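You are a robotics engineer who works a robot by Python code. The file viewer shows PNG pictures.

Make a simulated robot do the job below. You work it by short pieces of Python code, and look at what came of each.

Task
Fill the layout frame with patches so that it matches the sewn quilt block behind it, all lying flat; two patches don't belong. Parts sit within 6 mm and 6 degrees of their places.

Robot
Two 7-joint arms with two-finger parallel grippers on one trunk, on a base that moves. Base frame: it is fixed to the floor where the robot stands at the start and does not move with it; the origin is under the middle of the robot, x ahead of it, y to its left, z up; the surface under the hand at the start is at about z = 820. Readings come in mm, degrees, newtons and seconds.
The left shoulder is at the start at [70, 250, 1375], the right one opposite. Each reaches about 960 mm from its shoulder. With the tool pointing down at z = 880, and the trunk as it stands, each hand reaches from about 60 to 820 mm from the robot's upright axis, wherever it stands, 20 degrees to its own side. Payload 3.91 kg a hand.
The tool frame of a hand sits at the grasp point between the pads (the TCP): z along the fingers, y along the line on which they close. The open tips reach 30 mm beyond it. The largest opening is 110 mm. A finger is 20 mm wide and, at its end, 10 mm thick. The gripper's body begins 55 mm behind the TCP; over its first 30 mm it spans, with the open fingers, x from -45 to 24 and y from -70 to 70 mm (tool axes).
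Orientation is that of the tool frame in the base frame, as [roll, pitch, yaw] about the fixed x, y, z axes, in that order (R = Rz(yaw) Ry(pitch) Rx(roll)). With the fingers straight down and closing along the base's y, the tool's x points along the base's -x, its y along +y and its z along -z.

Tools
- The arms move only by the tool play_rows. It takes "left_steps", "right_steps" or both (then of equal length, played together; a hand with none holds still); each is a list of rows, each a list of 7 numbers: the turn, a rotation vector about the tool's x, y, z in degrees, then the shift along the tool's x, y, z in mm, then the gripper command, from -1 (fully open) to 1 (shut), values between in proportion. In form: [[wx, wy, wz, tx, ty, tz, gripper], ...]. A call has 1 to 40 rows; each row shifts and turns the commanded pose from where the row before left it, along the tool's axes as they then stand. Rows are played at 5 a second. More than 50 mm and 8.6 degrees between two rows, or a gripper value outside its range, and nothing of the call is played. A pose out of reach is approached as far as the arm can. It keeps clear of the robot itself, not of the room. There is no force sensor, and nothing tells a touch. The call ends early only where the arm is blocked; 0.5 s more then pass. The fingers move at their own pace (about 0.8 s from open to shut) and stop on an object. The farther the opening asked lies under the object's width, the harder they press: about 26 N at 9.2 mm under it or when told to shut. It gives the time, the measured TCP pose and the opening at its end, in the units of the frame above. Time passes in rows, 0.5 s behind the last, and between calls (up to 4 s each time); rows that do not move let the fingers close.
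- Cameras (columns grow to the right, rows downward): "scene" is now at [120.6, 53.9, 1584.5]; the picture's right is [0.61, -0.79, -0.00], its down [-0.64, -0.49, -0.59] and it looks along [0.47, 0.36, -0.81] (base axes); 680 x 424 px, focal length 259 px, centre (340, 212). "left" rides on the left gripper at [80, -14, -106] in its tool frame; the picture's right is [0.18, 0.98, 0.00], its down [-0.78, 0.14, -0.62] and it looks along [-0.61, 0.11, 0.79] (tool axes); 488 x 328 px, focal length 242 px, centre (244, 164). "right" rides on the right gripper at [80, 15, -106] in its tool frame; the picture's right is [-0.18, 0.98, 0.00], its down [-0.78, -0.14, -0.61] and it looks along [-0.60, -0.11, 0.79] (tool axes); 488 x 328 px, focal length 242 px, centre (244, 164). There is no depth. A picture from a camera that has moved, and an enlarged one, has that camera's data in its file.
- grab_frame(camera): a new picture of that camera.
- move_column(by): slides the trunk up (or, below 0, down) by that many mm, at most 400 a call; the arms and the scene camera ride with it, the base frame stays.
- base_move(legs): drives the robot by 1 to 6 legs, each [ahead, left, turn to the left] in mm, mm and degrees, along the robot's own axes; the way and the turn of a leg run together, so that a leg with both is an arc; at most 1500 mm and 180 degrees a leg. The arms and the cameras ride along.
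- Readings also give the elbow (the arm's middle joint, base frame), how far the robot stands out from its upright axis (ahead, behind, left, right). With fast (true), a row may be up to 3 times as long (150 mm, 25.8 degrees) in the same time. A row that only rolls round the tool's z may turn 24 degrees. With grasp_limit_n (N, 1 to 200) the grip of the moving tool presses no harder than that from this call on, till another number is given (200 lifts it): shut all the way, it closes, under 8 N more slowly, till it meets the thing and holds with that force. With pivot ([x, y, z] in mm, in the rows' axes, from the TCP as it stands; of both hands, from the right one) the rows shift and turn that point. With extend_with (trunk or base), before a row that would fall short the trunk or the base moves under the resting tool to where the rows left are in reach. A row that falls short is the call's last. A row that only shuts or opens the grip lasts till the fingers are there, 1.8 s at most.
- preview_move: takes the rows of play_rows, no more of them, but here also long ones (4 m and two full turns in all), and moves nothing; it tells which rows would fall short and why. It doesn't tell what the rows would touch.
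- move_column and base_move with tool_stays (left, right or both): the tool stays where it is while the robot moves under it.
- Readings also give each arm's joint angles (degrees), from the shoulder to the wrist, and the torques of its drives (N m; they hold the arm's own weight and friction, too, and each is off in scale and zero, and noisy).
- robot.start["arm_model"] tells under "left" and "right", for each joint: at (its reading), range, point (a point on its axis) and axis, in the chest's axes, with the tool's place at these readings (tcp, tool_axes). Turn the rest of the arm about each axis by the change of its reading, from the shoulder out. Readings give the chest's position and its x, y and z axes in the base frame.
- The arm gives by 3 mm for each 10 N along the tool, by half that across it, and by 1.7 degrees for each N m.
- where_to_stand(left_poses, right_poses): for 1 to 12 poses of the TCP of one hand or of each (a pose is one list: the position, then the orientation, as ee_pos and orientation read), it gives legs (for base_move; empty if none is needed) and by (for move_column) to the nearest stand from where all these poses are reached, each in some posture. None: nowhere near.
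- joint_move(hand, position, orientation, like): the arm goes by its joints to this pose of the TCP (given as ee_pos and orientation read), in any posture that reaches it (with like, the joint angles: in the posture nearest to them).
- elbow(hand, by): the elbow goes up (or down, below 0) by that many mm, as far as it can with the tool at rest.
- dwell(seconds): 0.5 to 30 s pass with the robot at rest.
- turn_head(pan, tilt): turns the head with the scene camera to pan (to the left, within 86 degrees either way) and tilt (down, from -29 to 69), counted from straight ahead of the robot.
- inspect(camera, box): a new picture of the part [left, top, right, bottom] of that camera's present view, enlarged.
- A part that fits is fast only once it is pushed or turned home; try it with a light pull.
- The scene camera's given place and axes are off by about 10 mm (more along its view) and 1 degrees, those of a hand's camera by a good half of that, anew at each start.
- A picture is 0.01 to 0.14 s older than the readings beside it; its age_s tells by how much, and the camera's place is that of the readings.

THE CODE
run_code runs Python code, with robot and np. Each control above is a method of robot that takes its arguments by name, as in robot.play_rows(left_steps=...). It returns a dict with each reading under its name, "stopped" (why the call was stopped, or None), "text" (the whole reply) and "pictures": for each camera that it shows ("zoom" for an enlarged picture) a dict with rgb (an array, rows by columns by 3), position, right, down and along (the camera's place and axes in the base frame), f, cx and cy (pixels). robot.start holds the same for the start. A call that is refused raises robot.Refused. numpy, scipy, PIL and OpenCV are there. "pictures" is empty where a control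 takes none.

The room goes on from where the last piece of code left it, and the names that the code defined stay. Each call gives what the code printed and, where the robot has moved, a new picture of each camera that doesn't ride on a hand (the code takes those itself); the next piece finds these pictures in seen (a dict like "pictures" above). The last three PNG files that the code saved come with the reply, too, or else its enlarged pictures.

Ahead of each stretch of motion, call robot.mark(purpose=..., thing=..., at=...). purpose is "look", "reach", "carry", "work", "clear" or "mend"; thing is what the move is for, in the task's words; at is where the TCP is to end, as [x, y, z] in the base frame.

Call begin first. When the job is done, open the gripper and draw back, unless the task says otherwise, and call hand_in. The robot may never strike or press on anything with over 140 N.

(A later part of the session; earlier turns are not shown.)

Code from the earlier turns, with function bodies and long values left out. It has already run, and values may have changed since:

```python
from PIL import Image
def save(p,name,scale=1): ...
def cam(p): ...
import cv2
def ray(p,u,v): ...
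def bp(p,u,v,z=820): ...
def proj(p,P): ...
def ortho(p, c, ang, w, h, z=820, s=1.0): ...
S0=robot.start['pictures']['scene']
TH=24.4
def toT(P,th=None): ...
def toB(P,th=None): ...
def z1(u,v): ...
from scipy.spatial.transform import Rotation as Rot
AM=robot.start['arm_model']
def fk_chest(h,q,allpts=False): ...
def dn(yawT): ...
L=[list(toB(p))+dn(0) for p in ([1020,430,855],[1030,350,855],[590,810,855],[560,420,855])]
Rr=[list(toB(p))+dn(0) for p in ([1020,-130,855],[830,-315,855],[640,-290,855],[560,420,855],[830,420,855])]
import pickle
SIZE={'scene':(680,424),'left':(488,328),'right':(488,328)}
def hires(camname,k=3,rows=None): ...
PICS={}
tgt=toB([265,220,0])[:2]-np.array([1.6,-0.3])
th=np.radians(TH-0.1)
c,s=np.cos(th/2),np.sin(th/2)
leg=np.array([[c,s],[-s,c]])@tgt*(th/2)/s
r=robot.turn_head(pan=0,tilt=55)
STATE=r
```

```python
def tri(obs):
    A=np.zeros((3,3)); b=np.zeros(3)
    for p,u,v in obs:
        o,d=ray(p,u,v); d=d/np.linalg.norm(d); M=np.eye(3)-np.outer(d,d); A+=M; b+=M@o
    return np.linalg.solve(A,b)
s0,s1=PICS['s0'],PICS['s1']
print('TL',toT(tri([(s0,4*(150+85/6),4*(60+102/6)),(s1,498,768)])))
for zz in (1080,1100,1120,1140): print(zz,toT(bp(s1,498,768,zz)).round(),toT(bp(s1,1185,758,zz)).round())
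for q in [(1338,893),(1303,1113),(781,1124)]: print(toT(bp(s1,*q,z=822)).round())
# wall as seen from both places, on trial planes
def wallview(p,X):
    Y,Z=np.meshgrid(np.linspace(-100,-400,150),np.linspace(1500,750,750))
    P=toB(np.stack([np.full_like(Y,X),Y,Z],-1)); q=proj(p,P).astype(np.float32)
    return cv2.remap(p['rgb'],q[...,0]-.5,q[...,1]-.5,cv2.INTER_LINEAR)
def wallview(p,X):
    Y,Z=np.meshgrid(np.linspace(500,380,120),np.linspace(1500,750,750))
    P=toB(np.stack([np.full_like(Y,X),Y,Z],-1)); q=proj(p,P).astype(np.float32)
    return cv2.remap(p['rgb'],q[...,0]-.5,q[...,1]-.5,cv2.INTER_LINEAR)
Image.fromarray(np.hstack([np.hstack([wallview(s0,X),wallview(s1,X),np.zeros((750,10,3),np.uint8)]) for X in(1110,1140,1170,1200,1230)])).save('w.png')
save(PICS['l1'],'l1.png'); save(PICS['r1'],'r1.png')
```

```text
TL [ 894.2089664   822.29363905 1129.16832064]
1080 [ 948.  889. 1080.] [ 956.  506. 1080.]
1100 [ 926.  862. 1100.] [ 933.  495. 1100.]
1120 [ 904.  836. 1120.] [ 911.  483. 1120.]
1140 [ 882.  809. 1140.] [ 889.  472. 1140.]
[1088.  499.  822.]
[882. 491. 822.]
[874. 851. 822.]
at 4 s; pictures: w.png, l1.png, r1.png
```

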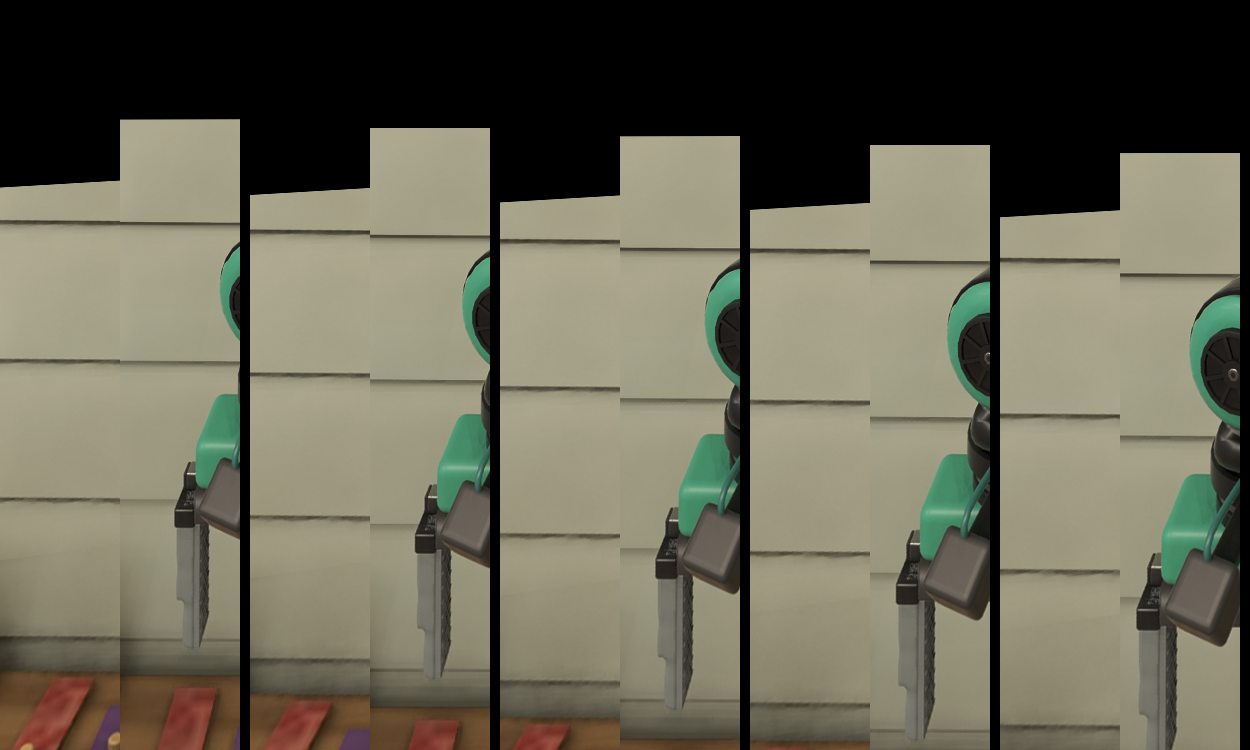

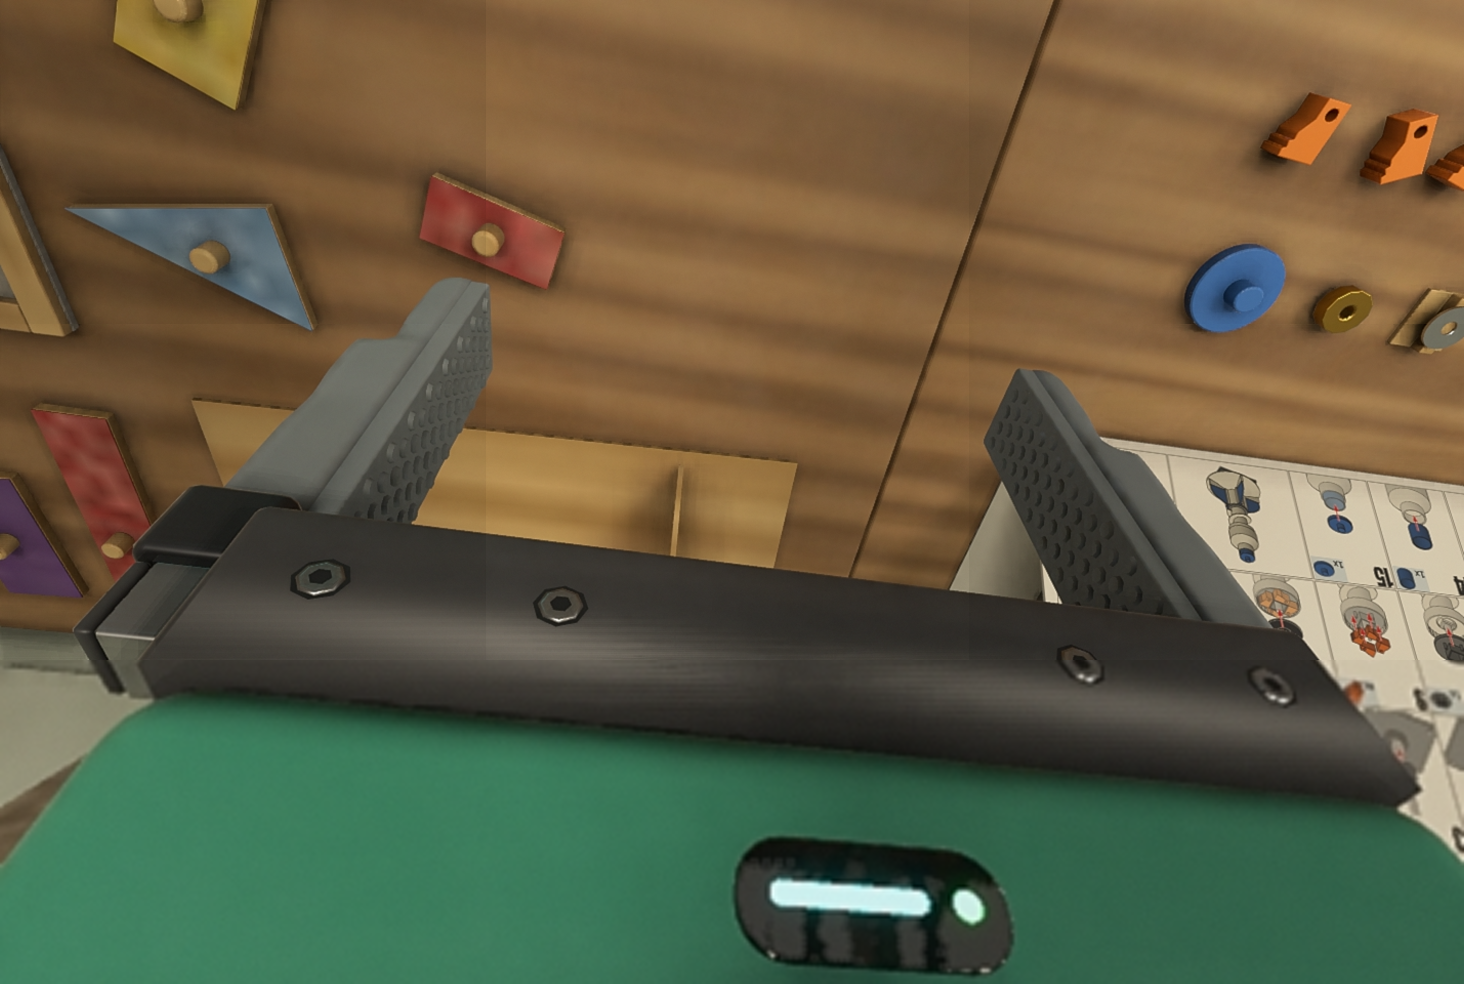

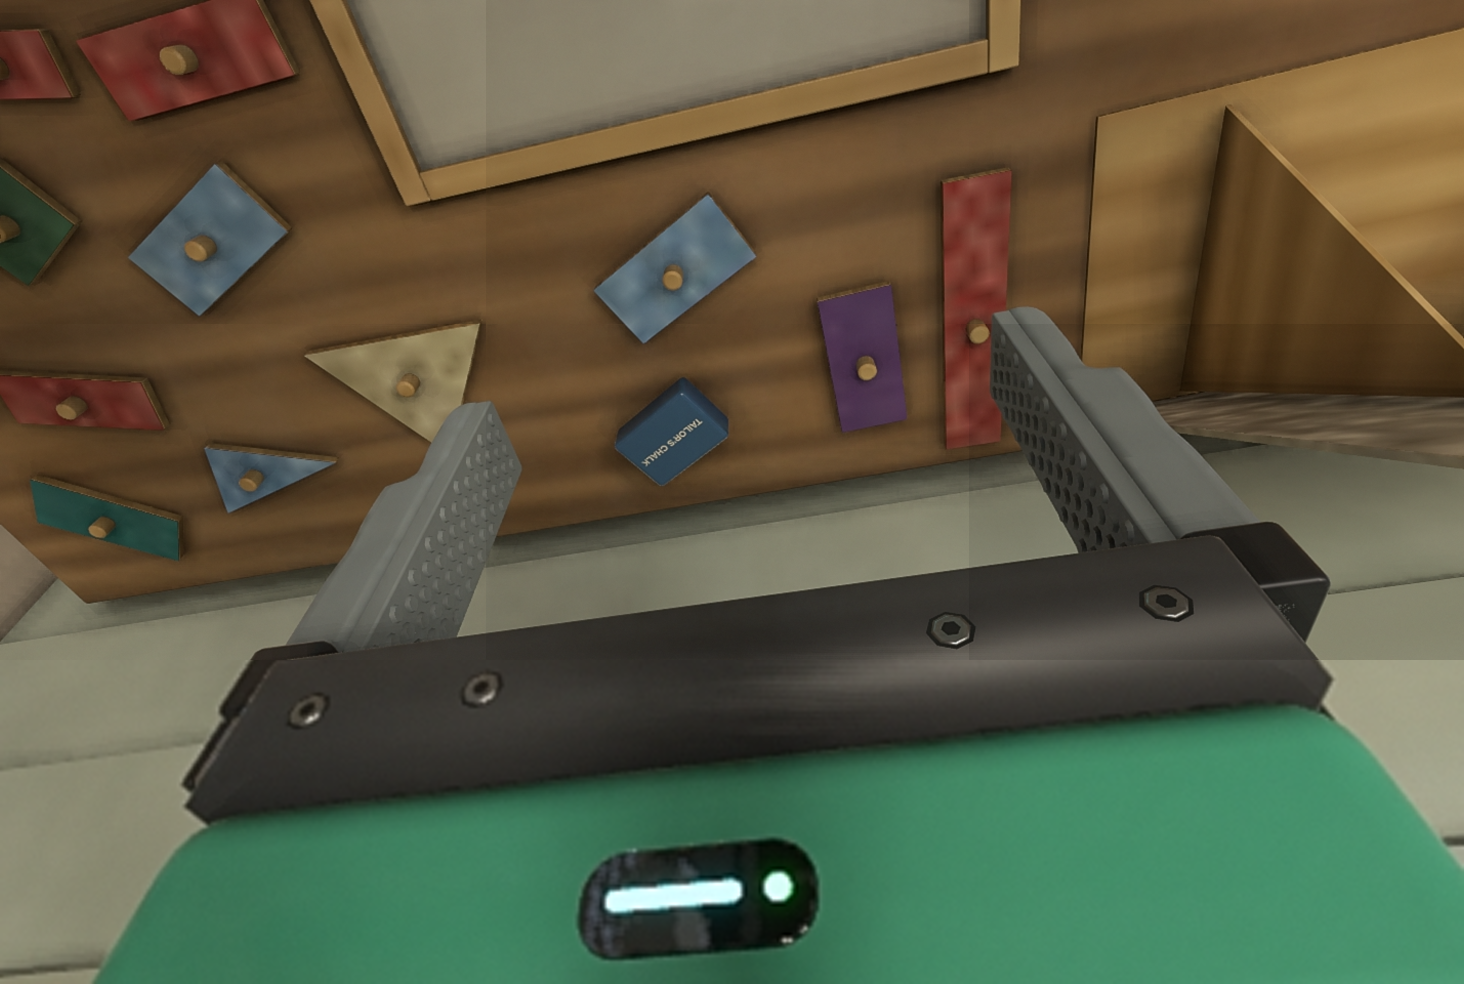

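```python
def ori2R(o): return Rot.from_euler('xyz',o,degrees=True).as_matrix()
RTB=Rot.from_euler('z',TH,degrees=True).as_matrix()
def poseT(st,h): return toT(st[h+'_ee_pos']), RTB.T@ori2R(st[h+'_orientation'])
def Rdown(yaw): return Rot.from_euler('z',yaw,degrees=True).as_matrix()@np.diag([-1.,1,-1])
MOUNT={}
for h,ks in(('left',('l0','l1')),('right',('r0','r1'))):
    for k in ks:
        p=PICS[k]; st=p['state']; R=ori2R(st[h+'_orientation'])
        t=R.T@(p['position']-np.array(st[h+'_ee_pos'])); Rc=R.T@np.stack([p['right'],p['down'],p['along']],1)
        print(h,t.round(2),Rc.round(4).tolist())
        if k.endswith('0'): MOUNT[h]=(t,Rot.from_matrix(Rc).as_matrix())
print(robot.start['pictures'].keys())
from scipy.ndimage import distance_transform_edt, map_coordinates
m=np.zeros((984,1464),np.uint8)
cv2.fillPoly(m,[np.array([(0,0),(1463,0),(1463,640),(1270,625),(1140,450),(1050,370),(1015,365),(980,440),(1055,600),(420,520),(495,360),(490,280),(440,275),(340,340),(190,485),(130,545),(70,630),(0,640)])],1)
mp=np.pad(m,600); sd=(distance_transform_edt(mp)-distance_transform_edt(1-mp))/3
b0=np.array([1090,675,822.]); bu=np.array([-0.5,0,0.866]); bn=np.array([0.866,0,0.5])
G=np.array([b0+bu*a+np.array([0,y,0]) for a in np.linspace(12,320,9) for y in np.linspace(-170,170,13)])
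SHL=toT(np.array(STATE['chest position'])+np.array(STATE['chest axes']).T@np.array(AM['left']['point'][1])); print(SHL)
HP=np.array([[x,y,z_] for x in(55,108) for y in(-40,12) for z_ in(-80,-135)]+[[x,y,z_] for x in(-45,24) for y in(-88,88) for z_ in(-55,-110)]+[[0,y,30] for y in(-65,65)]+[[55*np.cos(a),55*np.sin(a),-190] for a in np.arange(0,6.28,.5)])
def ev(x,yaw):
    P=x[:3]; R=Rot.from_rotvec(np.radians([x[3],x[4],0])).as_matrix()@Rdown(yaw)
    C=P+R@MOUNT['left'][0]; Rc=R@MOUNT['left'][1]; d=(G-C)@Rc
    uv=241.6*d[:,:2]/d[:,2:]+[244,164]
    marg=map_coordinates(sd,[uv[:,1]*3+600,uv[:,0]*3+600],order=1,mode='nearest')
    dist=np.linalg.norm(G-C,axis=1); res=((C-G)@bn)/dist**2*241.6
    H=P+HP@R.T
    return marg.min(),res.min(),H[:,0].max(),np.linalg.norm(P-190*R[:,2]-SHL),((H-b0)@bn)[H[:,2]<1200].min() if (H[:,2]<1200).any() else 999,C
from scipy.optimize import minimize
def cost(x,yaw):
    mg,res,xm,rc,cl,C=ev(x,yaw)
    return -res*100+max(0,6-mg)*1.0+max(0,xm-1070)*.5+max(0,rc-740)*.5+max(0,60-cl)*.5+0.002*(x[3]**2+x[4]**2)
for yaw in(0,45,-45,90,-90,120,-120,150,-150,180):
    best=min((minimize(cost,[980,y,1300,0,0],args=(yaw,),method='Nelder-Mead',options=dict(maxiter=1500,initial_simplex=np.array([980,y,1300,0,0])+np.vstack([np.zeros(5),np.diag([40,80,80,12,12])]))) for y in(500,700)),key=lambda r:r.fun)
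    print(yaw,best.x.round(),round(best.fun,1),[np.round(v,2) for v in ev(best.x,yaw)])
```

```text
left [  80.49  -14.61 -106.19] [[0.1779, -0.7761, -0.6049], [0.984, 0.1397, 0.1102], [-0.0011, -0.6149, 0.7886]]
left [  78.7   -16.59 -104.26] [[0.1783, -0.7757, -0.6054], [0.984, 0.1414, 0.1089], [0.0011, -0.6151, 0.7884]]
right [  79.72   14.6  -105.94] [[-0.1784, -0.7772, -0.6035], [0.984, -0.141, -0.1093], [-0.0001, -0.6133, 0.7898]]
right [  80.17   15.14 -105.75] [[-0.1769, -0.7749, -0.6067], [0.9842, -0.1383, -0.1102], [0.0015, -0.6167, 0.7873]]
dict_keys(['scene', 'right', 'left'])
[ 331.43392159  465.57972548 1373.97117   ]
0 [ 989.  682. 1343.   -4.    8.] -9.3 [np.float64(6.0), np.float64(0.09), np.float64(1070.0), np.float64(738.76), np.int64(999), array([ 924.68,  675.  , 1459.89])]
45 [ 953.  671. 1406.  -13.   13.] -8.8 [np.float64(6.0), np.float64(0.09), np.float64(1070.0), np.float64(740.0), np.int64(999), array([ 933.03,  631.34, 1532.16])]
-45 [ 949.  648. 1315.   10.   16.] -8.2 [np.float64(6.0), np.float64(0.09), np.float64(1070.0), np.float64(696.73), np.int64(999), array([ 914.23,  675.  , 1441.25])]
90 [ 982.  633. 1462.  -12.   -0.] -11.0 [np.float64(6.0), np.float64(0.11), np.float64(1070.0), np.float64(735.21), np.int64(999), array([ 996.56,  575.59, 1582.23])]
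-90 [ 938.  773. 1425.    3.    8.] -8.5 [np.float64(6.0), np.float64(0.09), np.float64(1041.44), np.float64(740.0), np.int64(999), array([ 939.57,  847.27, 1536.7 ])]
120 [ 997.  713. 1410.  -12.  -14.] -12.9 [np.float64(6.0), np.float64(0.14), np.float64(1070.0), np.float64(716.72), np.int64(999), array([1021.33,  675.26, 1536.39])]
-120 [ 981.  721. 1464.   13.    0.] -11.4 [np.float64(6.0), np.float64(0.12), np.float64(1070.0), np.float64(738.4), np.int64(999), array([1009.43,  772.44, 1584.53])]
150 [ 982.  698. 1299.   -2.  -16.] -15.2 [np.float64(6.0), np.float64(0.16), np.float64(1070.0), np.float64(654.7), np.int64(999), array([1027.76,  674.58, 1422.63])]
-150 [ 991.  647. 1377.   12.  -13.] -13.8 [np.float64(6.0), np.float64(0.14), np.float64(1069.99), np.float64(660.8), np.int64(999), array([1027.87,  675.  , 1502.74])]
180 [ 975.  681. 1461.   10.   -9.] -13.3 [np.float64(6.0), np.float64(0.14), np.float64(1070.0), np.float64(696.44), np.int64(999), array([1038.5 ,  675.02, 1579.04])]
at 4 s; pictures: none, as the robot has not moved
```

```python
def p2R(x): return Rot.from_rotvec(np.radians([x[4],x[5],0])).as_matrix()@Rdown(x[3])
def pose6(P,R,near=0):
    zt=R[:,2]; ax=np.cross([0,0,-1],zt); s=np.linalg.norm(ax); rv=ax/s*np.arctan2(s,-zt[2]) if s>1e-9 else np.zeros(3)
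    R0=Rot.from_rotvec(-rv).as_matrix()@R; yaw=np.degrees(np.arctan2(-R0[1,0],-R0[0,0]))
    yaw=near+(yaw-near+180)%360-180
    return np.array([*P,yaw,*np.degrees(rv[:2])])
YAW={'left':0,'right':0}; GRIP={'left':-1,'right':-1}
def cur(h): return pose6(*poseT(STATE,h),near=YAW[h])
def gcmd(w): return float(np.clip(1-2*w/110,-1,1))
def bez(C,n=400):
    from scipy.special import comb
    C=np.array(C,float); k=len(C)-1; t=np.linspace(0,1,n)[:,None]
    return sum(comb(k,i)*t**i*(1-t)**(k-i)*C[i] for i in range(k+1))
def timed(D,v=44,w=8.0,a=18,vend=0):
    """D dense poses (n,6+). returns poses per row"""
    d=np.diff(D,axis=0)
    ds=np.maximum(np.linalg.norm(d[:,:3],axis=1),np.linalg.norm(d[:,3:6],axis=1)*v/w)+1e-9
    s=np.r_[0,np.cumsum(ds)]; L=s[-1]
    sm=(s[1:]+s[:-1])/2
    vel=np.minimum(v,np.minimum(np.sqrt(2*a*sm),np.sqrt(2*a*0.7*(L-sm))))
    t=np.r_[0,np.cumsum(ds/vel)]; n=max(1,int(np.ceil(t[-1])))
    tt=np.linspace(0,t[-1],n+1)[1:]
    return np.stack([np.interp(tt,t,D[:,i]) for i in range(D.shape[1])],1)
def torows(x0,X,g):
    rows=[]; P,R=np.array(x0[:3]),p2R(x0); g=np.broadcast_to(g,(len(X),))
    for x,gi in zip(X,g):
        R2=p2R(x); w=Rot.from_matrix(R.T@R2).as_rotvec(degrees=True); t=R.T@(x[:3]-P)
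        rows.append([*map(float,w),*map(float,t),float(gi)]); P,R=x[:3],R2
    return rows
def play(left=None,right=None,**kw):
    global STATE
    a={}
    if left is not None: a['left_steps']=left
    if right is not None: a['right_steps']=right
    r=robot.play_rows(**a,**kw); STATE=r
    if left is not None: GRIP['left']=left[-1][6]
    if right is not None: GRIP['right']=right[-1][6]
    if r['stopped']: print('STOPPED',r['stopped'])
    return r
def mark(purpose,thing,x): robot.mark(purpose=purpose,thing=thing,at=[round(float(v),1) for v in toB(x[:3])])
x0=cur('left'); print(x0.round(1))
for x1 in([982,698,1299,150,-2,-16],[991,647,1377,-150,12,-13]):
    x1=np.array(x1,float); mid=(x0+x1)/2; mid[:3]=[760,745,1260]
    X=timed(bez([x0,mid,x1])); rows=torows(x0,X,-1); print(len(rows))
    print(robot.preview_move(left_steps=rows)['text'])
for i in range(2): print(cam(robot.grab_frame(camera='left')['pictures']['left']))
```

```text
[ 6.841e+02  7.642e+02  1.071e+03 -3.000e-01  0.000e+00  1.000e-01]
22
every row is in reach
22
every row is in reach
{'position': [242.4, 931.4, 1175.4], 'right': [-0.5646, 0.8254, -0.0008], 'down': [0.6513, 0.4462, 0.6137], 'along': [0.5069, 0.346, -0.7895], 'f': 241.6, 'cx': 244.0, 'cy': 164.0, 'rgb': (328, 488, 3)}
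{'position': [242.4, 931.4, 1175.4], 'right': [-0.5646, 0.8254, -0.0008], 'down': [0.6513, 0.4462, 0.6137], 'along': [0.5069, 0.346, -0.7895], 'f': 241.6, 'cx': 244.0, 'cy': 164.0, 'rgb': (328, 488, 3)}
at 4 s; pictures: scene
```

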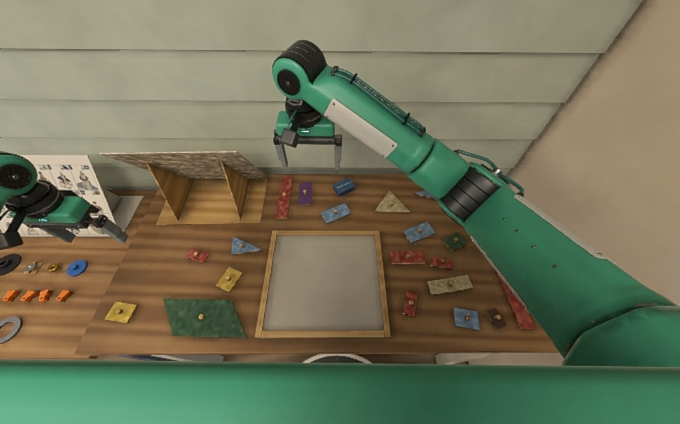

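```python
np.set_printoptions(suppress=True,linewidth=160)
def shot(name,camname,k=3,rows=None):
    p=hires(camname,k,rows if rows is not None or camname=='scene' else list(range(int(np.ceil(k*0.66)))))
    p['state']={kk:v for kk,v in STATE.items() if kk not in('pictures','text')}; PICS[name]=p; return p
x1=np.array([976,698,1299,150,-2,-16.]); mid=(x0+x1)/2; mid[:3]=[760,745,1260]
X=timed(bez([x0,mid,x1])); rows=torows(x0,X,-1)
mark('look','sewn quilt block',x1)
r=play(left=rows); YAW['left']=150; print(r['text']); print(cur('left').round(1))
p=shot('l2','left',6); Image.fromarray(p['rgb'][:1400]).resize((1464,700),Image.LANCZOS).save('l2.png')
```

```text
time_s: 9.5
left_ee_pos: [600.9, 1037.2, 1298.2]
left_orientation: [-173.5, -14.8, -6.4]
left_grip_width: 109.8
left_joint angles: [70.7, 47.3, -35.9, 73.8, 60.9, -106.0, 161.5]
left_joint torques: [22.11, 6.76, 9.02, 2.49, 0.26, 0.31, 0.48]
left_elbow: [240.0, 931.8, 1294.0]
right_ee_pos: [644.3, 598.8, 1160.3]
right_orientation: [-179.9, -0.2, -155.9]
right_grip_width: 110.1
right_joint angles: [63.1, 1.6, -57.7, 86.2, 57.5, -115.8, 69.1]
right_joint torques: [25.55, -4.69, 13.95, 3.68, 0.43, -0.36, 0.24]
right_elbow: [644.8, 256.5, 1201.4]
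left joints allow a turn about the tool's z of: [330.0, -20.0]
trunk travel left (down, up): [-810.0, 130.0]
robot x, y, heading: [148.8, 302.3, 24.2]
stands out: [776.0, 290.0, 621.0, 320.0]
chest position: [152.8, 307.6, 1372.1]
chest axes: [[0.9125, 0.409, -0.0044], [-0.409, 0.9125, -0.0018], [0.0033, 0.0034, 1.0]]
head pan, tilt: [0.0, 54.9]
[ 975.7  696.3 1298.2  150.    -1.9  -16. ]
at 10 s; pictures: scene, l2.png
```

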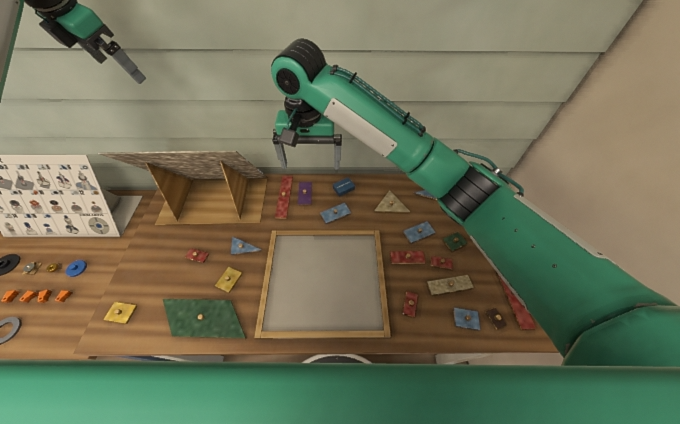

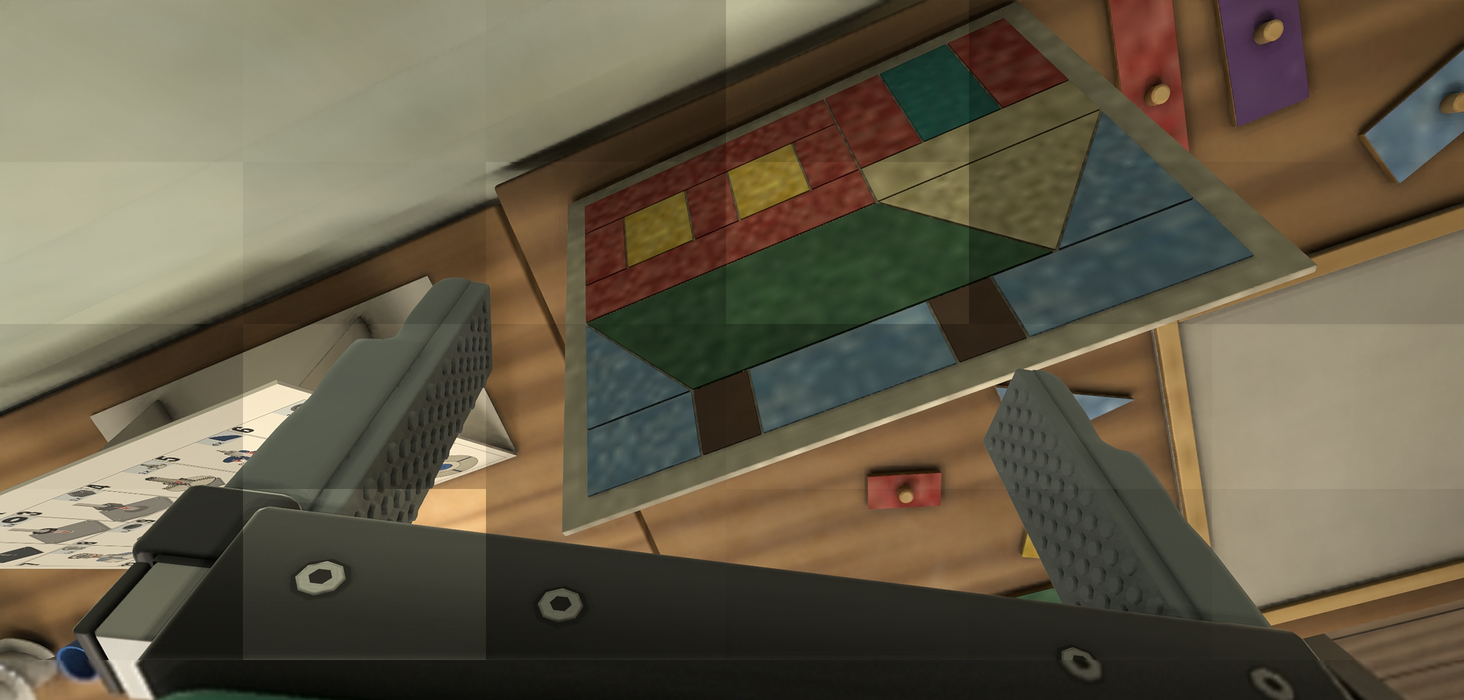

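```python
def hires(camname,k=3,rows=None):
    W,H=SIZE[camname]; p=robot.grab_frame(camera=camname)['pictures'][camname]
    ref=cv2.resize(p['rgb'],(W*k,H*k),interpolation=cv2.INTER_CUBIC); out=ref.copy()
    w=int(np.ceil(W/k))+2; h=int(np.ceil(H/k))+2
    for j in (range(k) if rows is None else rows):
        for i in range(k):
            x0=int(round(i*(W-w)/(k-1))); y0=int(round(j*(H-h)/(k-1)))
            zz=robot.inspect(camera=camname,box=[x0,y0,x0+w,y0+h])['pictures']['zoom']
            s=zz['f']/p['f']; a=s/k; bx=zz['cx']-p['cx']*s; by=zz['cy']-p['cy']*s
            M=np.array([[a,0,a*(0.5+x0*k)+bx-0.5],[0,a,a*(0.5+y0*k)+by-0.5]])
            t=cv2.warpAffine(zz['rgb'],M,(w*k,h*k),flags=cv2.INTER_CUBIC|cv2.WARP_INVERSE_MAP,borderMode=cv2.BORDER_REPLICATE).astype(np.float32)
            rf=ref[y0*k:(y0+h)*k,x0*k:(x0+w)*k].astype(np.float32)
            g=rf.mean((0,1))/(t.mean((0,1))+1e-3)
            out[y0*k:(y0+h)*k,x0*k:(x0+w)*k]=np.clip(t*g,0,255).astype(np.uint8)
    q={kk:np.array(p[kk],float) for kk in('position','right','down','along')}
    q.update(rgb=out,f=p['f']*k,cx=p['cx']*k,cy=p['cy']*k,cam=camname,k=k)
    return q
p=shot('l2','left',6)
# corners of the pattern: top-left, top-right, bottom-right, bottom-left as seen from its front
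src=np.array([[1253,256],[588,496],[585,208],[1005,18]],np.float32)*2
S=3; Wb,Hb=330,294
dst=np.array([[0,0],[Wb,0],[Wb,Hb],[0,Hb]],np.float32)*S+60
Hm=cv2.getPerspectiveTransform(src,dst)
blk=cv2.warpPerspective(p['rgb'],Hm,(Wb*S+120,Hb*S+120),flags=cv2.INTER_CUBIC)
Image.fromarray(np.clip(blk*1.35,0,255).astype(np.uint8)).save('blk.png')
shot('s2','scene',5)
pickle.dump(PICS,open('pics.pkl','wb'))
Image.fromarray(ortho(PICS['r1'],toB([900,50,0])[:2],TH,900,500,z=825,s=1.8)).save('o1.png')
```

```text
at 10 s; pictures: blk.png, o1.png
```

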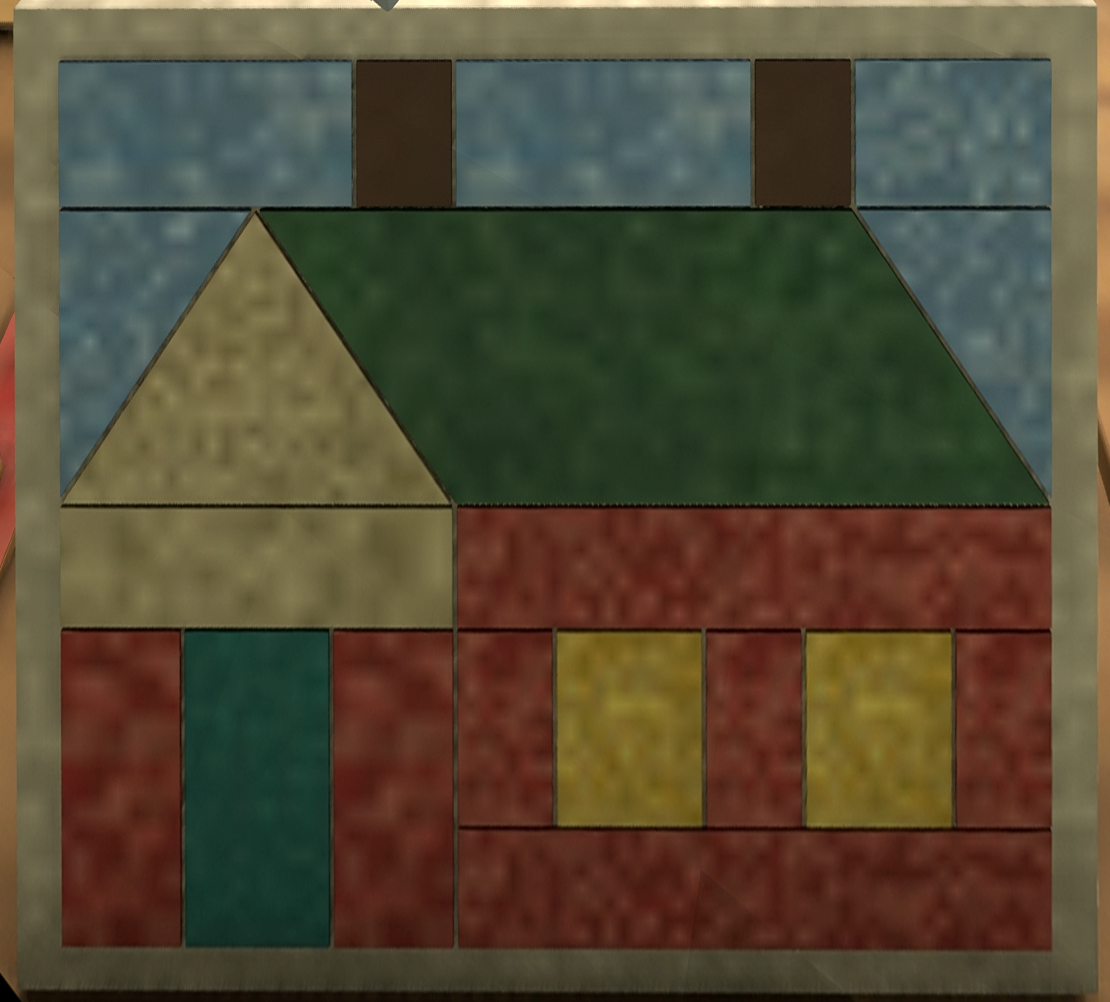

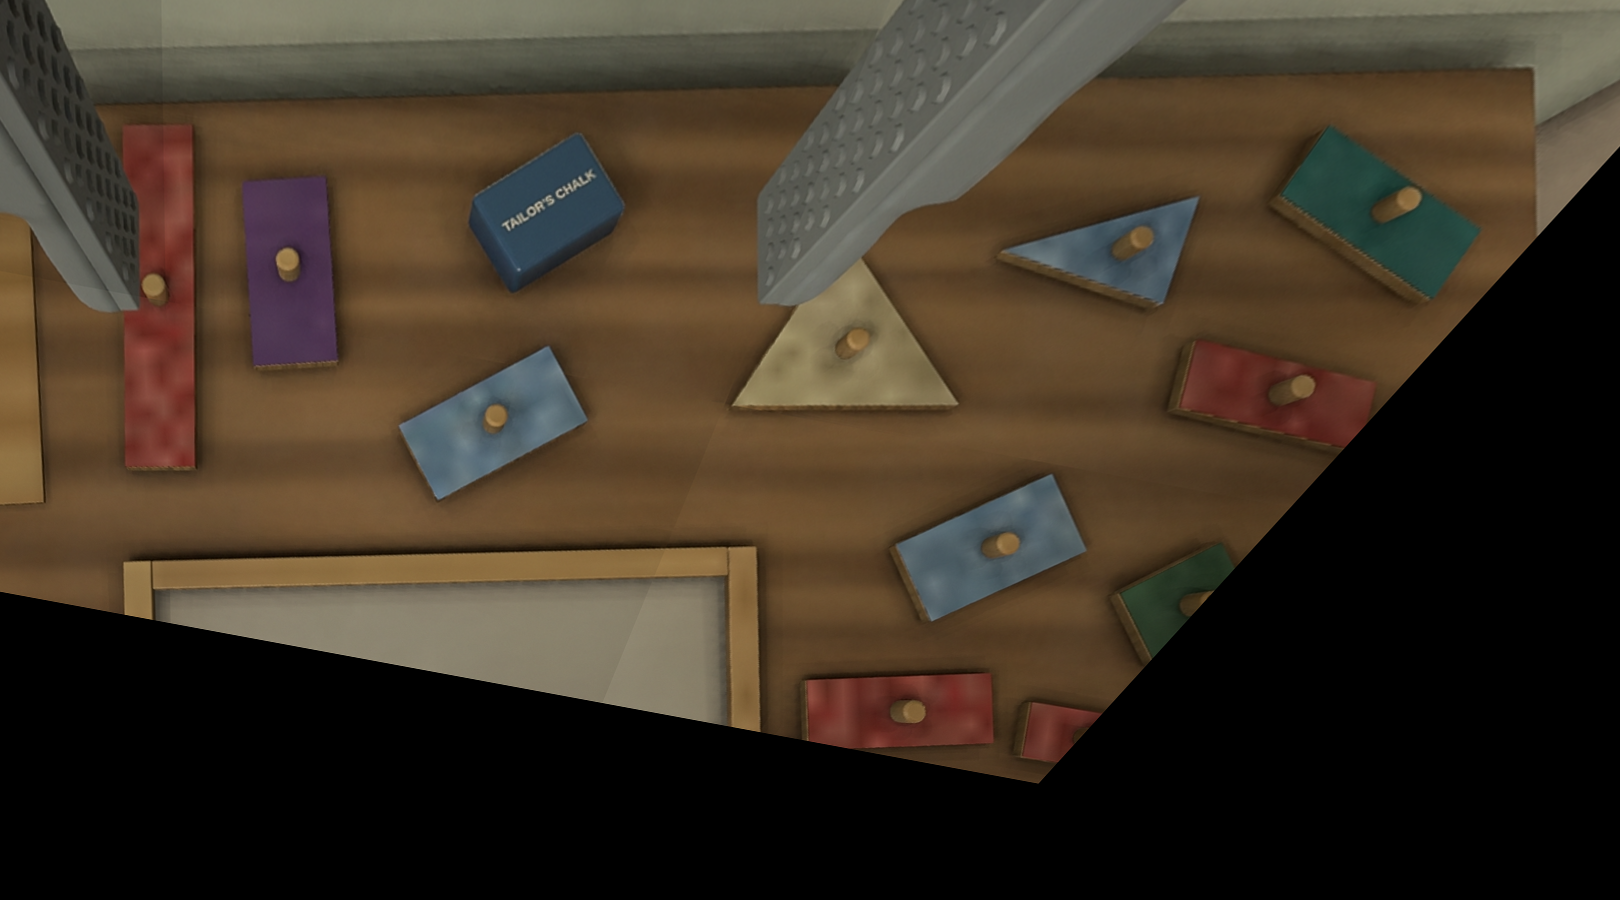

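```python
def rect(x,y,w,h): return [(x,y),(x+w,y),(x+w,y+h),(x,y+h)]
# block cells in units (x right, y down), clockwise seen from above
SLOT=dict(sky1=rect(0,0,3,1.5),chim1=rect(3,0,1,1.5),sky2=rect(4,0,3,1.5),chim2=rect(7,0,1,1.5),sky3=rect(8,0,2,1.5),
 triL=[(0,1.5),(2,1.5),(0,4.5)],gable=[(2,1.5),(4,4.5),(0,4.5)],roof=[(2,1.5),(8,1.5),(10,4.5),(4,4.5)],triR=[(8,1.5),(10,1.5),(10,4.5)],
 lintel=rect(0,4.5,4,1.25),top=rect(4,4.5,6,1.25),wallL=rect(0,5.75,1.25,3.25),door=rect(1.25,5.75,1.5,3.25),wallR=rect(2.75,5.75,1.25,3.25),
 p1=rect(4,5.75,1,2),win1=rect(5,5.75,1.5,2),p2=rect(6.5,5.75,1,2),win2=rect(7.5,5.75,1.5,2),p3=rect(9,5.75,1,2),bot=rect(4,7.75,6,1.25))
def cellXY(c): c=np.array(c,float); return np.stack([4.5-c[:,1],5-c[:,0]],1)
ov=blk.copy()
for k,c in SLOT.items(): cv2.polylines(ov,[np.round(np.array(c)*[99,294*3/9]+60).astype(np.int32)],True,(255,255,255),1)
Image.fromarray(ov).save('blk2.png')
def o1(c,off=(0,0)): c=np.array(c,float)+off; return np.stack([800-(c[:,1]-487.5)/1.3,280-(c[:,0]-910)/1.3],1)
tl=np.array([(1330,125),(1480,229),(1432,300),(1282,197)],float)
INIT=dict(stripA=('top',o1([(704,101),(757,102),(753,357),(700,357)])),purple=('door',o1([(792,144),(856,143),(861,282),(797,284)])),
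 skyA=('sky1',o1([(906,331),(1019,275),(1047,328),(934,385)])),gable=('gable',o1([(1242,198),(1322,326),(1154,324)])),
 skyB=('sky1',o1([(1275,431),(1391,380),(1415,436),(1299,487)])),green=('win1',o1([(1439,471),(1515,435),(1540,490),(1465,527)])),
 wallA=('wallL',o1([(1207,528),(1344,528),(1344,580),(1207,581)])),redA=('p1',o1([(1371,550),(1456,564),(1450,605),(1366,590)])),
 lintel=('lintel',o1([(1336,658),(1502,631),(1510,683),(1344,709)])),redB=('p1',o1([(1250,697),(1290,708),(1265,789),(1225,778)])),
 skyC=('sky3',o1([(1415,757),(1498,769),(1489,833),(1406,821)])),chimA=('chim1',o1([(1529,769),(1569,757),(1588,819),(1548,831)])),
 stripB=('top',o1([(1622,576),(1674,575),(1688,830),(1635,832)])),chimB=('chim1',o1([(1657,424),(1713,443),(1697,484),(1641,464)],(2,7))),
 wallB=('wallL',o1([(1499,276),(1629,307),(1617,359),(1485,328)],(2,8))),triR=('triR',o1([(1356,205),(1500,169),(1472,247)],(2,9))),
 door=('door',np.stack([900-(tl[:,1]-450)/1.8-5,50-(tl[:,0]-810)/1.8],1)),triL=('triL',o1([(530,457),(668,519),(542,539)])),
 redC=('p1',o1([(367,512),(449,533),(439,574),(356,552)])),yelA=('win1',o1([(547,595),(604,619),(571,696),(513,671)])),
 yelB=('win1',o1([(157,732),(242,741),(234,806),(148,796)])),roof=('roof',o1([(330,720),(586,726),(668,856),(412,850)])))
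def R2(t): t=np.radians(t); return np.array([[np.cos(t),-np.sin(t)],[np.sin(t),np.cos(t)]])
def inset(P,g):
    e=np.roll(P,-1,0)-P; e/=np.linalg.norm(e,axis=1)[:,None]; n=np.stack([e[:,1],-e[:,0]],1) # inward for clockwise
    n0=np.roll(n,1,0); return P+g*(n+n0)/(1+(n*n0).sum(1))[:,None]
def shape(slot,u,g): P=cellXY(SLOT[slot])*u; return inset(P-P.mean(0),g)
V={}; KIND={}
for k,(sl,C) in INIT.items():
    S_=shape(sl,33,.75); best=None
    for sh in range(len(C)):
        D=np.roll(C,sh,0); D0=D-D.mean(0); S0_=S_-S_.mean(0)
        t=np.degrees(np.arctan2((S0_[:,0]*D0[:,1]-S0_[:,1]*D0[:,0]).sum(),(S0_*D0).sum()))
        e=np.abs(S0_@R2(t).T-D0).max()+abs(t)*1e-4
        if best is None or e<best[0]: best=(e,t)
    V['P:'+k]=np.array([*C.mean(0),best[1]]); KIND[k]=sl; print(k,V['P:'+k].round(1),round(best[0],1))
fo=o1([(697,425),(1169,426),(1169,855),(699,855)])
V['F']=np.array([*fo.mean(0),0.]); V['Fd']=np.array([297.,330,16.5]); V['ug']=np.array([33.,.75]); V['z']=np.array([825.,829.]); V['knob']=np.array([7.,15.])
for c in('scene','left','right'): V['M:'+c]=np.zeros(6)
V['base0']=np.zeros(3)
for k in('l2',):
    p=PICS[k]; st=p['state']; R=ori2R(st['left_orientation']); print(R.T@(p['position']-np.array(st['left_ee_pos'])))
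```

```text
stripA [998.7 419.6  89.1] 0.5
purple [1011.   344.2    1.9] 1.2
skyA [921.3 228.8  26.8] 1.3
gable [957.6  26.7  -1.2] 0.8
skyB [841.5 -54.6  23.6] 0.5
green [ 805.2 -166.   -64.6] 0.8
wallA [748.7  -1.2 -89.8] 0.5
redA [ 731.  -105.2   80.6] 1.3
lintel [ 659.4 -114.6    9. ] 0.6
redB [603.5  12.7 -16.8] 0.6
skyC [ 563.5 -136.9   -8.1] 0.9
chimA [ 564.2 -218.8   16.9] 0.9
stripB [ 634.  -292.9  -87. ] 0.8
chimB [ 820.6 -311.5   70. ] 1.8
wallB [ 924.6 -219.6   76.6] 1.8
triR [1008.8 -131.3 -109.8] 0.6
door [1026.8 -267.2   55.5] 2.2
triL [786.5 533.8  99.2] 1.3
redC [757.5 670.2  75.4] 0.8
yelA [678.7 550.2 -23.4] 0.5
yelB [583.7 829.8  83.2] 1.5
roof [568.8 596.2  -1.4] 0.6
[  79.38412832  -11.71010646 -106.22435492]
at 10 s; pictures: blk2.png
```

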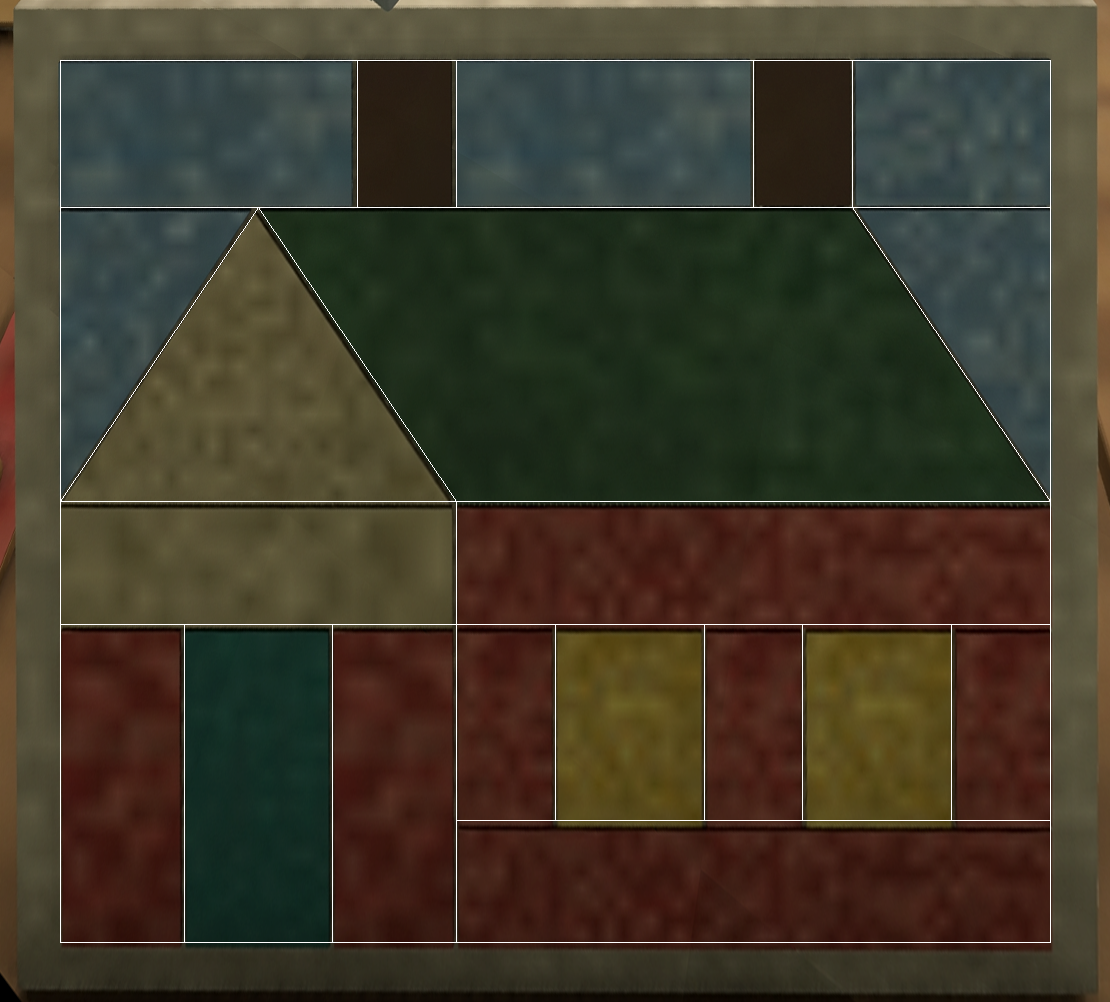

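```python
from scipy.sparse import lil_matrix
def rv(w): return cv2.Rodrigues(np.radians(np.asarray(w,float)))[0]
def givenT(name):
    p=PICS[name]
    if 'gT' not in p:
        R=RTB.T@np.stack([p['right'],p['down'],p['along']],1); u_,_,vt=np.linalg.svd(R); p['gT']=(toT(p['position']),u_@vt)
    return p['gT']
def camT(name,V=V):
    p=PICS[name]; C,R=givenT(name); m=V['M:'+p['cam']]
    C=C+R@m[:3]; R=R@rv(m[3:])
    if 'S:'+name in V: s=V['S:'+name]; C=C+s[:3]; R=rv(s[3:])@R
    if name in('s0','l0','r0'):
        b=V['base0']; Rb=rv([0,0,b[2]]); C=Rb@C+[b[0],b[1],0]; R=Rb@R
    return C,R
def prj(name,P,V=V,CR=None):
    p=PICS[name]; C,R=CR or camT(name,V); d=(np.asarray(P,float)-C)@R
    return p['f']*d[...,:2]/np.maximum(d[...,2:],1)+[p['cx'],p['cy']]
def bpT(name,uv,z):
    p=PICS[name]; C,R=camT(name); uv=np.asarray(uv,float)
    d=np.concatenate([(uv-[p['cx'],p['cy']])/p['f'],np.ones(uv.shape[:-1]+(1,))],-1)@R.T
    return C+d*((z-C[2])/d[...,2:])
_sh={}
def poly(key,V=V):
    """3D top outline (clockwise) of an object"""
    if key in('Fin','Fout'):
        h,w,b=V['Fd']; e=b if key=='Fout' else 0
        S_=np.array([[1,1],[1,-1],[-1,-1],[-1,1]])*[h/2+e,w/2+e]; x=V['F']; z=V['z'][1]
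    else:
        typ,k=key.split(':'); x=V[{'K':'P','k':'Q'}.get(typ,typ)+':'+k]; z=V['z'][0]+(V['mat'][0] if typ in'Qk' else 0)
        if typ in'Kk':
            a=-np.arange(12)*np.pi/6; S_=V['knob'][0]/np.cos(np.pi/12)*np.stack([np.cos(a),np.sin(a)],1); z=z+V['knob'][1]
        else:
            kk=(KIND[k],*V['ug'])
            if kk not in _sh: _sh[kk]=shape(KIND[k],*V['ug'])
            S_=_sh[kk]
    return np.c_[S_@R2(x[2]).T+x[:2],np.full(len(S_),z)]
V['mat']=np.array([2.])
MAN=dict(l0=(1.5,[(112,66),(648,311),(693,246),(815,204),(816,267),(804,41),(873,54),(818,153),(756,143),(49,154),(95,153),(129,234),(86,236)]),
 r0=(1.5,[(909,240),(861,328),(667,75),(689,108),(574,208),(549,180),(396,143),(365,171),(497,298),(520,281),(567,19),(586,77),(519,114),(494,59)]),
 r1=(1,[(406,206),(1019,66),(709,196),(756,256),(644,342),(595,291),(215,165),(287,230),(198,315),(129,258),(305,356),(479,324),(819,300),(891,286),(907,419),(842,432),(205,448),(336,461),(229,512),(32,483),(179,522),(179,559),(34,519)]),
 l1=(1,[(66,209),(272,208),(313,329),(433,177),(563,234),(548,289),(420,238),(114,41),(235,108),(33,408),(108,416)]),
 l2=(2,[(868,473),(941,473),(941,505),(868,508),(1133,399),(1238,126),(1309,96),(1366,131),(1400,181)]))
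keys=['P:'+k for k in KIND]+['Fin','Fout']
allc=[(k,i) for k in keys for i in range(len(poly(k)))]; allP=np.vstack([poly(k) for k in keys])
PT=[]
for n,(sc,pts) in MAN.items():
    for uv in np.array(pts)*sc:
        d=np.linalg.norm(allP[:,:2]-bpT(n,uv,825)[:2],axis=1); j=d.argmin(); PT.append((n,*allc[j],uv)); print(n,allc[j],round(d[j]),end='; ')
for k,(sl,C) in INIT.items():
    if k in('door','triR','wallB','chimB','stripB'): continue
    for c in C:
        d=np.linalg.norm(poly('P:'+k)[:,:2]-c,axis=1); PT.append(('s1','P:'+k,d.argmin(),prj('s1',[*c,825])))
for i,c in enumerate(fo): PT.append(('s1','Fout',i,prj('s1',[*c,825])))
for k,pts in dict(chimB=[(1657,424),(1713,443),(1697,484),(1641,464)],wallB=[(1499,276),(1629,307),(1617,359),(1485,328)],triR=[(1356,205),(1500,169),(1472,247)],stripB=[(1620,571),(1672,570),(1686,825),(1633,827)],roof=[(324,710),(581,716)],stripA=[(699,90),(751,91)],gable=[(1239,189),(1320,317),(1153,314)],yelB=[(151,720),(237,730)],skyC=[(1414,750),(1497,762),(1488,825),(1405,813)]).items():
    for c in o1(pts):
        d=np.linalg.norm(poly('P:'+k)[:,:2]-c,axis=1); PT.append(('s0','P:'+k,d.argmin(),prj('s0',[*c,825])))
PRI={'M:scene':(0,[8,8,15,1,1,1]),'M:left':(0,[4,4,6,.6,.6,.6]),'M:right':(0,[4,4,6,.6,.6,.6]),'base0':(0,[1,1,.15]),'ug':([33,.75],[1,1]),'z':([825,829],[8,8]),'Fd':([297,330,16.5],[10,10,3]),'knob':([7,15],[2,5]),'mat':(2,[2])}
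def prior(k):
    if k in PRI: return np.broadcast_to(PRI[k][0],V[k].shape),np.array(PRI[k][1],float)
    if k.startswith('S:'): return np.zeros(6),np.array([.25,.25,.25,.08,.08,.08])
    return V[k].copy(),np.array([20,20,20.])
def solve(free,groups,verbose=True,loss='soft_l1',it=30):
    """groups: list of (fun(V)->res, deps)"""
    idx={}; n=0
    for k in free: idx[k]=slice(n,n+len(V[k])); n+=len(V[k])
    pr={k:prior(k) for k in free}
    for _ in range(it):
        H=np.zeros((n,n)); b=np.zeros(n); tot=[]
        for fun,deps in groups:
            r0=fun(V); w=1/(1+(r0/2)**2) if loss else np.ones_like(r0); tot.append(r0)
            cols=[];J=[]
            for k in deps:
                if k not in idx: continue
                for i in range(len(V[k])):
                    o=V[k][i]; V[k][i]=o+1e-3; J.append((fun(V)-r0)/1e-3); V[k][i]=o; cols.append(idx[k].start+i)
            if not cols: continue
            J=np.array(J); H[np.ix_(cols,cols)]+=(J*w)@J.T; b[cols]+=(J*w)@r0
        for k in free:
            m,s=pr[k]; ii=np.arange(n)[idx[k]]; H[ii,ii]+=1/s**2; b[ii]+=(V[k]-m)/s**2
        dx=-np.linalg.solve(H,b)
        for k in free: V[k]=V[k]+dx[idx[k]]
        if np.abs(dx).max()<0.02: break
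    sdv=np.sqrt(np.diag(np.linalg.inv(H))); tot=np.concatenate(tot)
    if verbose: print('n',len(tot),'median|r|',np.median(np.abs(tot)).round(2),'iters',_)
    return {k:sdv[idx[k]] for k in free}
def deps(n,key):
    d=['M:'+PICS[n]['cam'],'S:'+n,'z']+(['base0'] if n in('s0','l0','r0') else [])
    if key[0]=='F': return d+['F','Fd']
    typ,k=key.split(':')
    return d+[{'K':'P','k':'Q'}.get(typ,typ)+':'+k]+(['knob'] if typ in'Kk' else ['ug'])+(['mat'] if typ in'Qk' else [])
G_=[((lambda V,n=n,k=k,i=i,uv=uv:(prj(n,poly(k,V)[i],V)-uv)/1.5),deps(n,k)) for n,k,i,uv in PT]
for n in PICS: V['S:'+n]=np.zeros(6)
sd_=solve([k for k in V if k not in('knob','mat')],G_,it=6)
for k in('M:scene','M:left','M:right','base0','ug','z','F','Fd'): print(k,V[k].round(2),sd_[k].round(2))
```

```text
l0 ('Fin', 2) 4; l0 ('Fin', 0) 16; l0 ('P:triL', 2) 19; l0 ('P:triL', 0) 19; l0 ('P:triL', 1) 22; l0 ('P:roof', 1) 9; l0 ('P:yelA', 3) 19; l0 ('P:yelA', 0) 19; l0 ('P:yelA', 1) 18; l0 ('P:redB', 2) 6; l0 ('P:redB', 3) 9; l0 ('P:redB', 0) 8; l0 ('P:redB', 1) 3; r0 ('P:gable', 2) 9; r0 ('P:gable', 0) 10; r0 ('P:lintel', 3) 5; r0 ('P:lintel', 0) 2; r0 ('P:lintel', 1) 6; r0 ('P:lintel', 2) 7; r0 ('P:stripB', 2) 15; r0 ('P:stripB', 1) 15; r0 ('P:stripB', 0) 16; r0 ('P:stripB', 3) 8; r0 ('P:skyC', 3) 9; r0 ('P:skyC', 0) 7; r0 ('P:skyC', 1) 9; r0 ('P:skyC', 2) 9; r1 ('Fout', 1) 1; r1 ('Fin', 0) 9; r1 ('P:skyA', 3) 6; r1 ('P:skyA', 0) 9; r1 ('P:skyA', 1) 8; r1 ('P:skyA', 2) 5; r1 ('P:skyB', 3) 6; r1 ('P:skyB', 0) 4; r1 ('P:skyB', 1) 6; r1 ('P:skyB', 2) 8; r1 ('P:gable', 1) 6; r1 ('P:gable', 2) 2; r1 ('P:purple', 2) 11; r1 ('P:purple', 3) 12; r1 ('P:purple', 0) 14; r1 ('P:purple', 1) 13; r1 ('P:triR', 1) 10; r1 ('P:triR', 2) 9; r1 ('P:triR', 0) 12; r1 ('P:door', 3) 10; r1 ('P:door', 0) 5; r1 ('P:door',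 1) 2; r1 ('P:door', 2) 3; l1 ('P:triL', 2) 17; l1 ('P:triL', 0) 18; l1 ('P:triL', 1) 21; l1 ('P:redC', 3) 22; l1 ('P:redC', 0) 24; l1 ('P:redC', 1) 24; l1 ('P:redC', 2) 23; l1 ('P:yelA', 1) 18; l1 ('P:yelA', 0) 20; l1 ('P:stripA', 3) 17; l1 ('P:stripA', 0) 19; l2 ('P:redC', 1) 31; l2 ('P:redC', 2) 28; l2 ('P:redC', 3) 29; l2 ('P:redC', 0) 30; l2 ('P:triL', 2) 22; l2 ('P:purple', 3) 18; l2 ('P:purple', 2) 16; l2 ('P:skyA', 0) 16; l2 ('P:skyA', 3) 15; n 336 median|r| 0.4 iters 5
M:scene [ 4.1   6.65 20.16 -0.07  0.   -0.77] [2.15 2.26 3.   0.12 0.13 0.12]
M:left [-3.8   3.38  3.22 -0.36 -0.25  0.29] [1.04 2.13 2.79 0.2  0.11 0.12]
M:right [-2.8  -0.35 -4.4   0.12 -0.13  0.47] [1.47 2.51 2.81 0.26 0.13 0.13]
base0 [ 0.27 -0.59 -0.02] [0.8  0.87 0.07]
ug [31.97  0.48] [0.13 0.11]
z [823.45 825.86] [3.14 3.43]
F [678.92 253.18   0.64] [1.25 1.23 0.14]
Fd [291.33 322.29  14.7 ] [1.71 2.05 0.62]
at 10 s; pictures: none, as the robot has not moved
```

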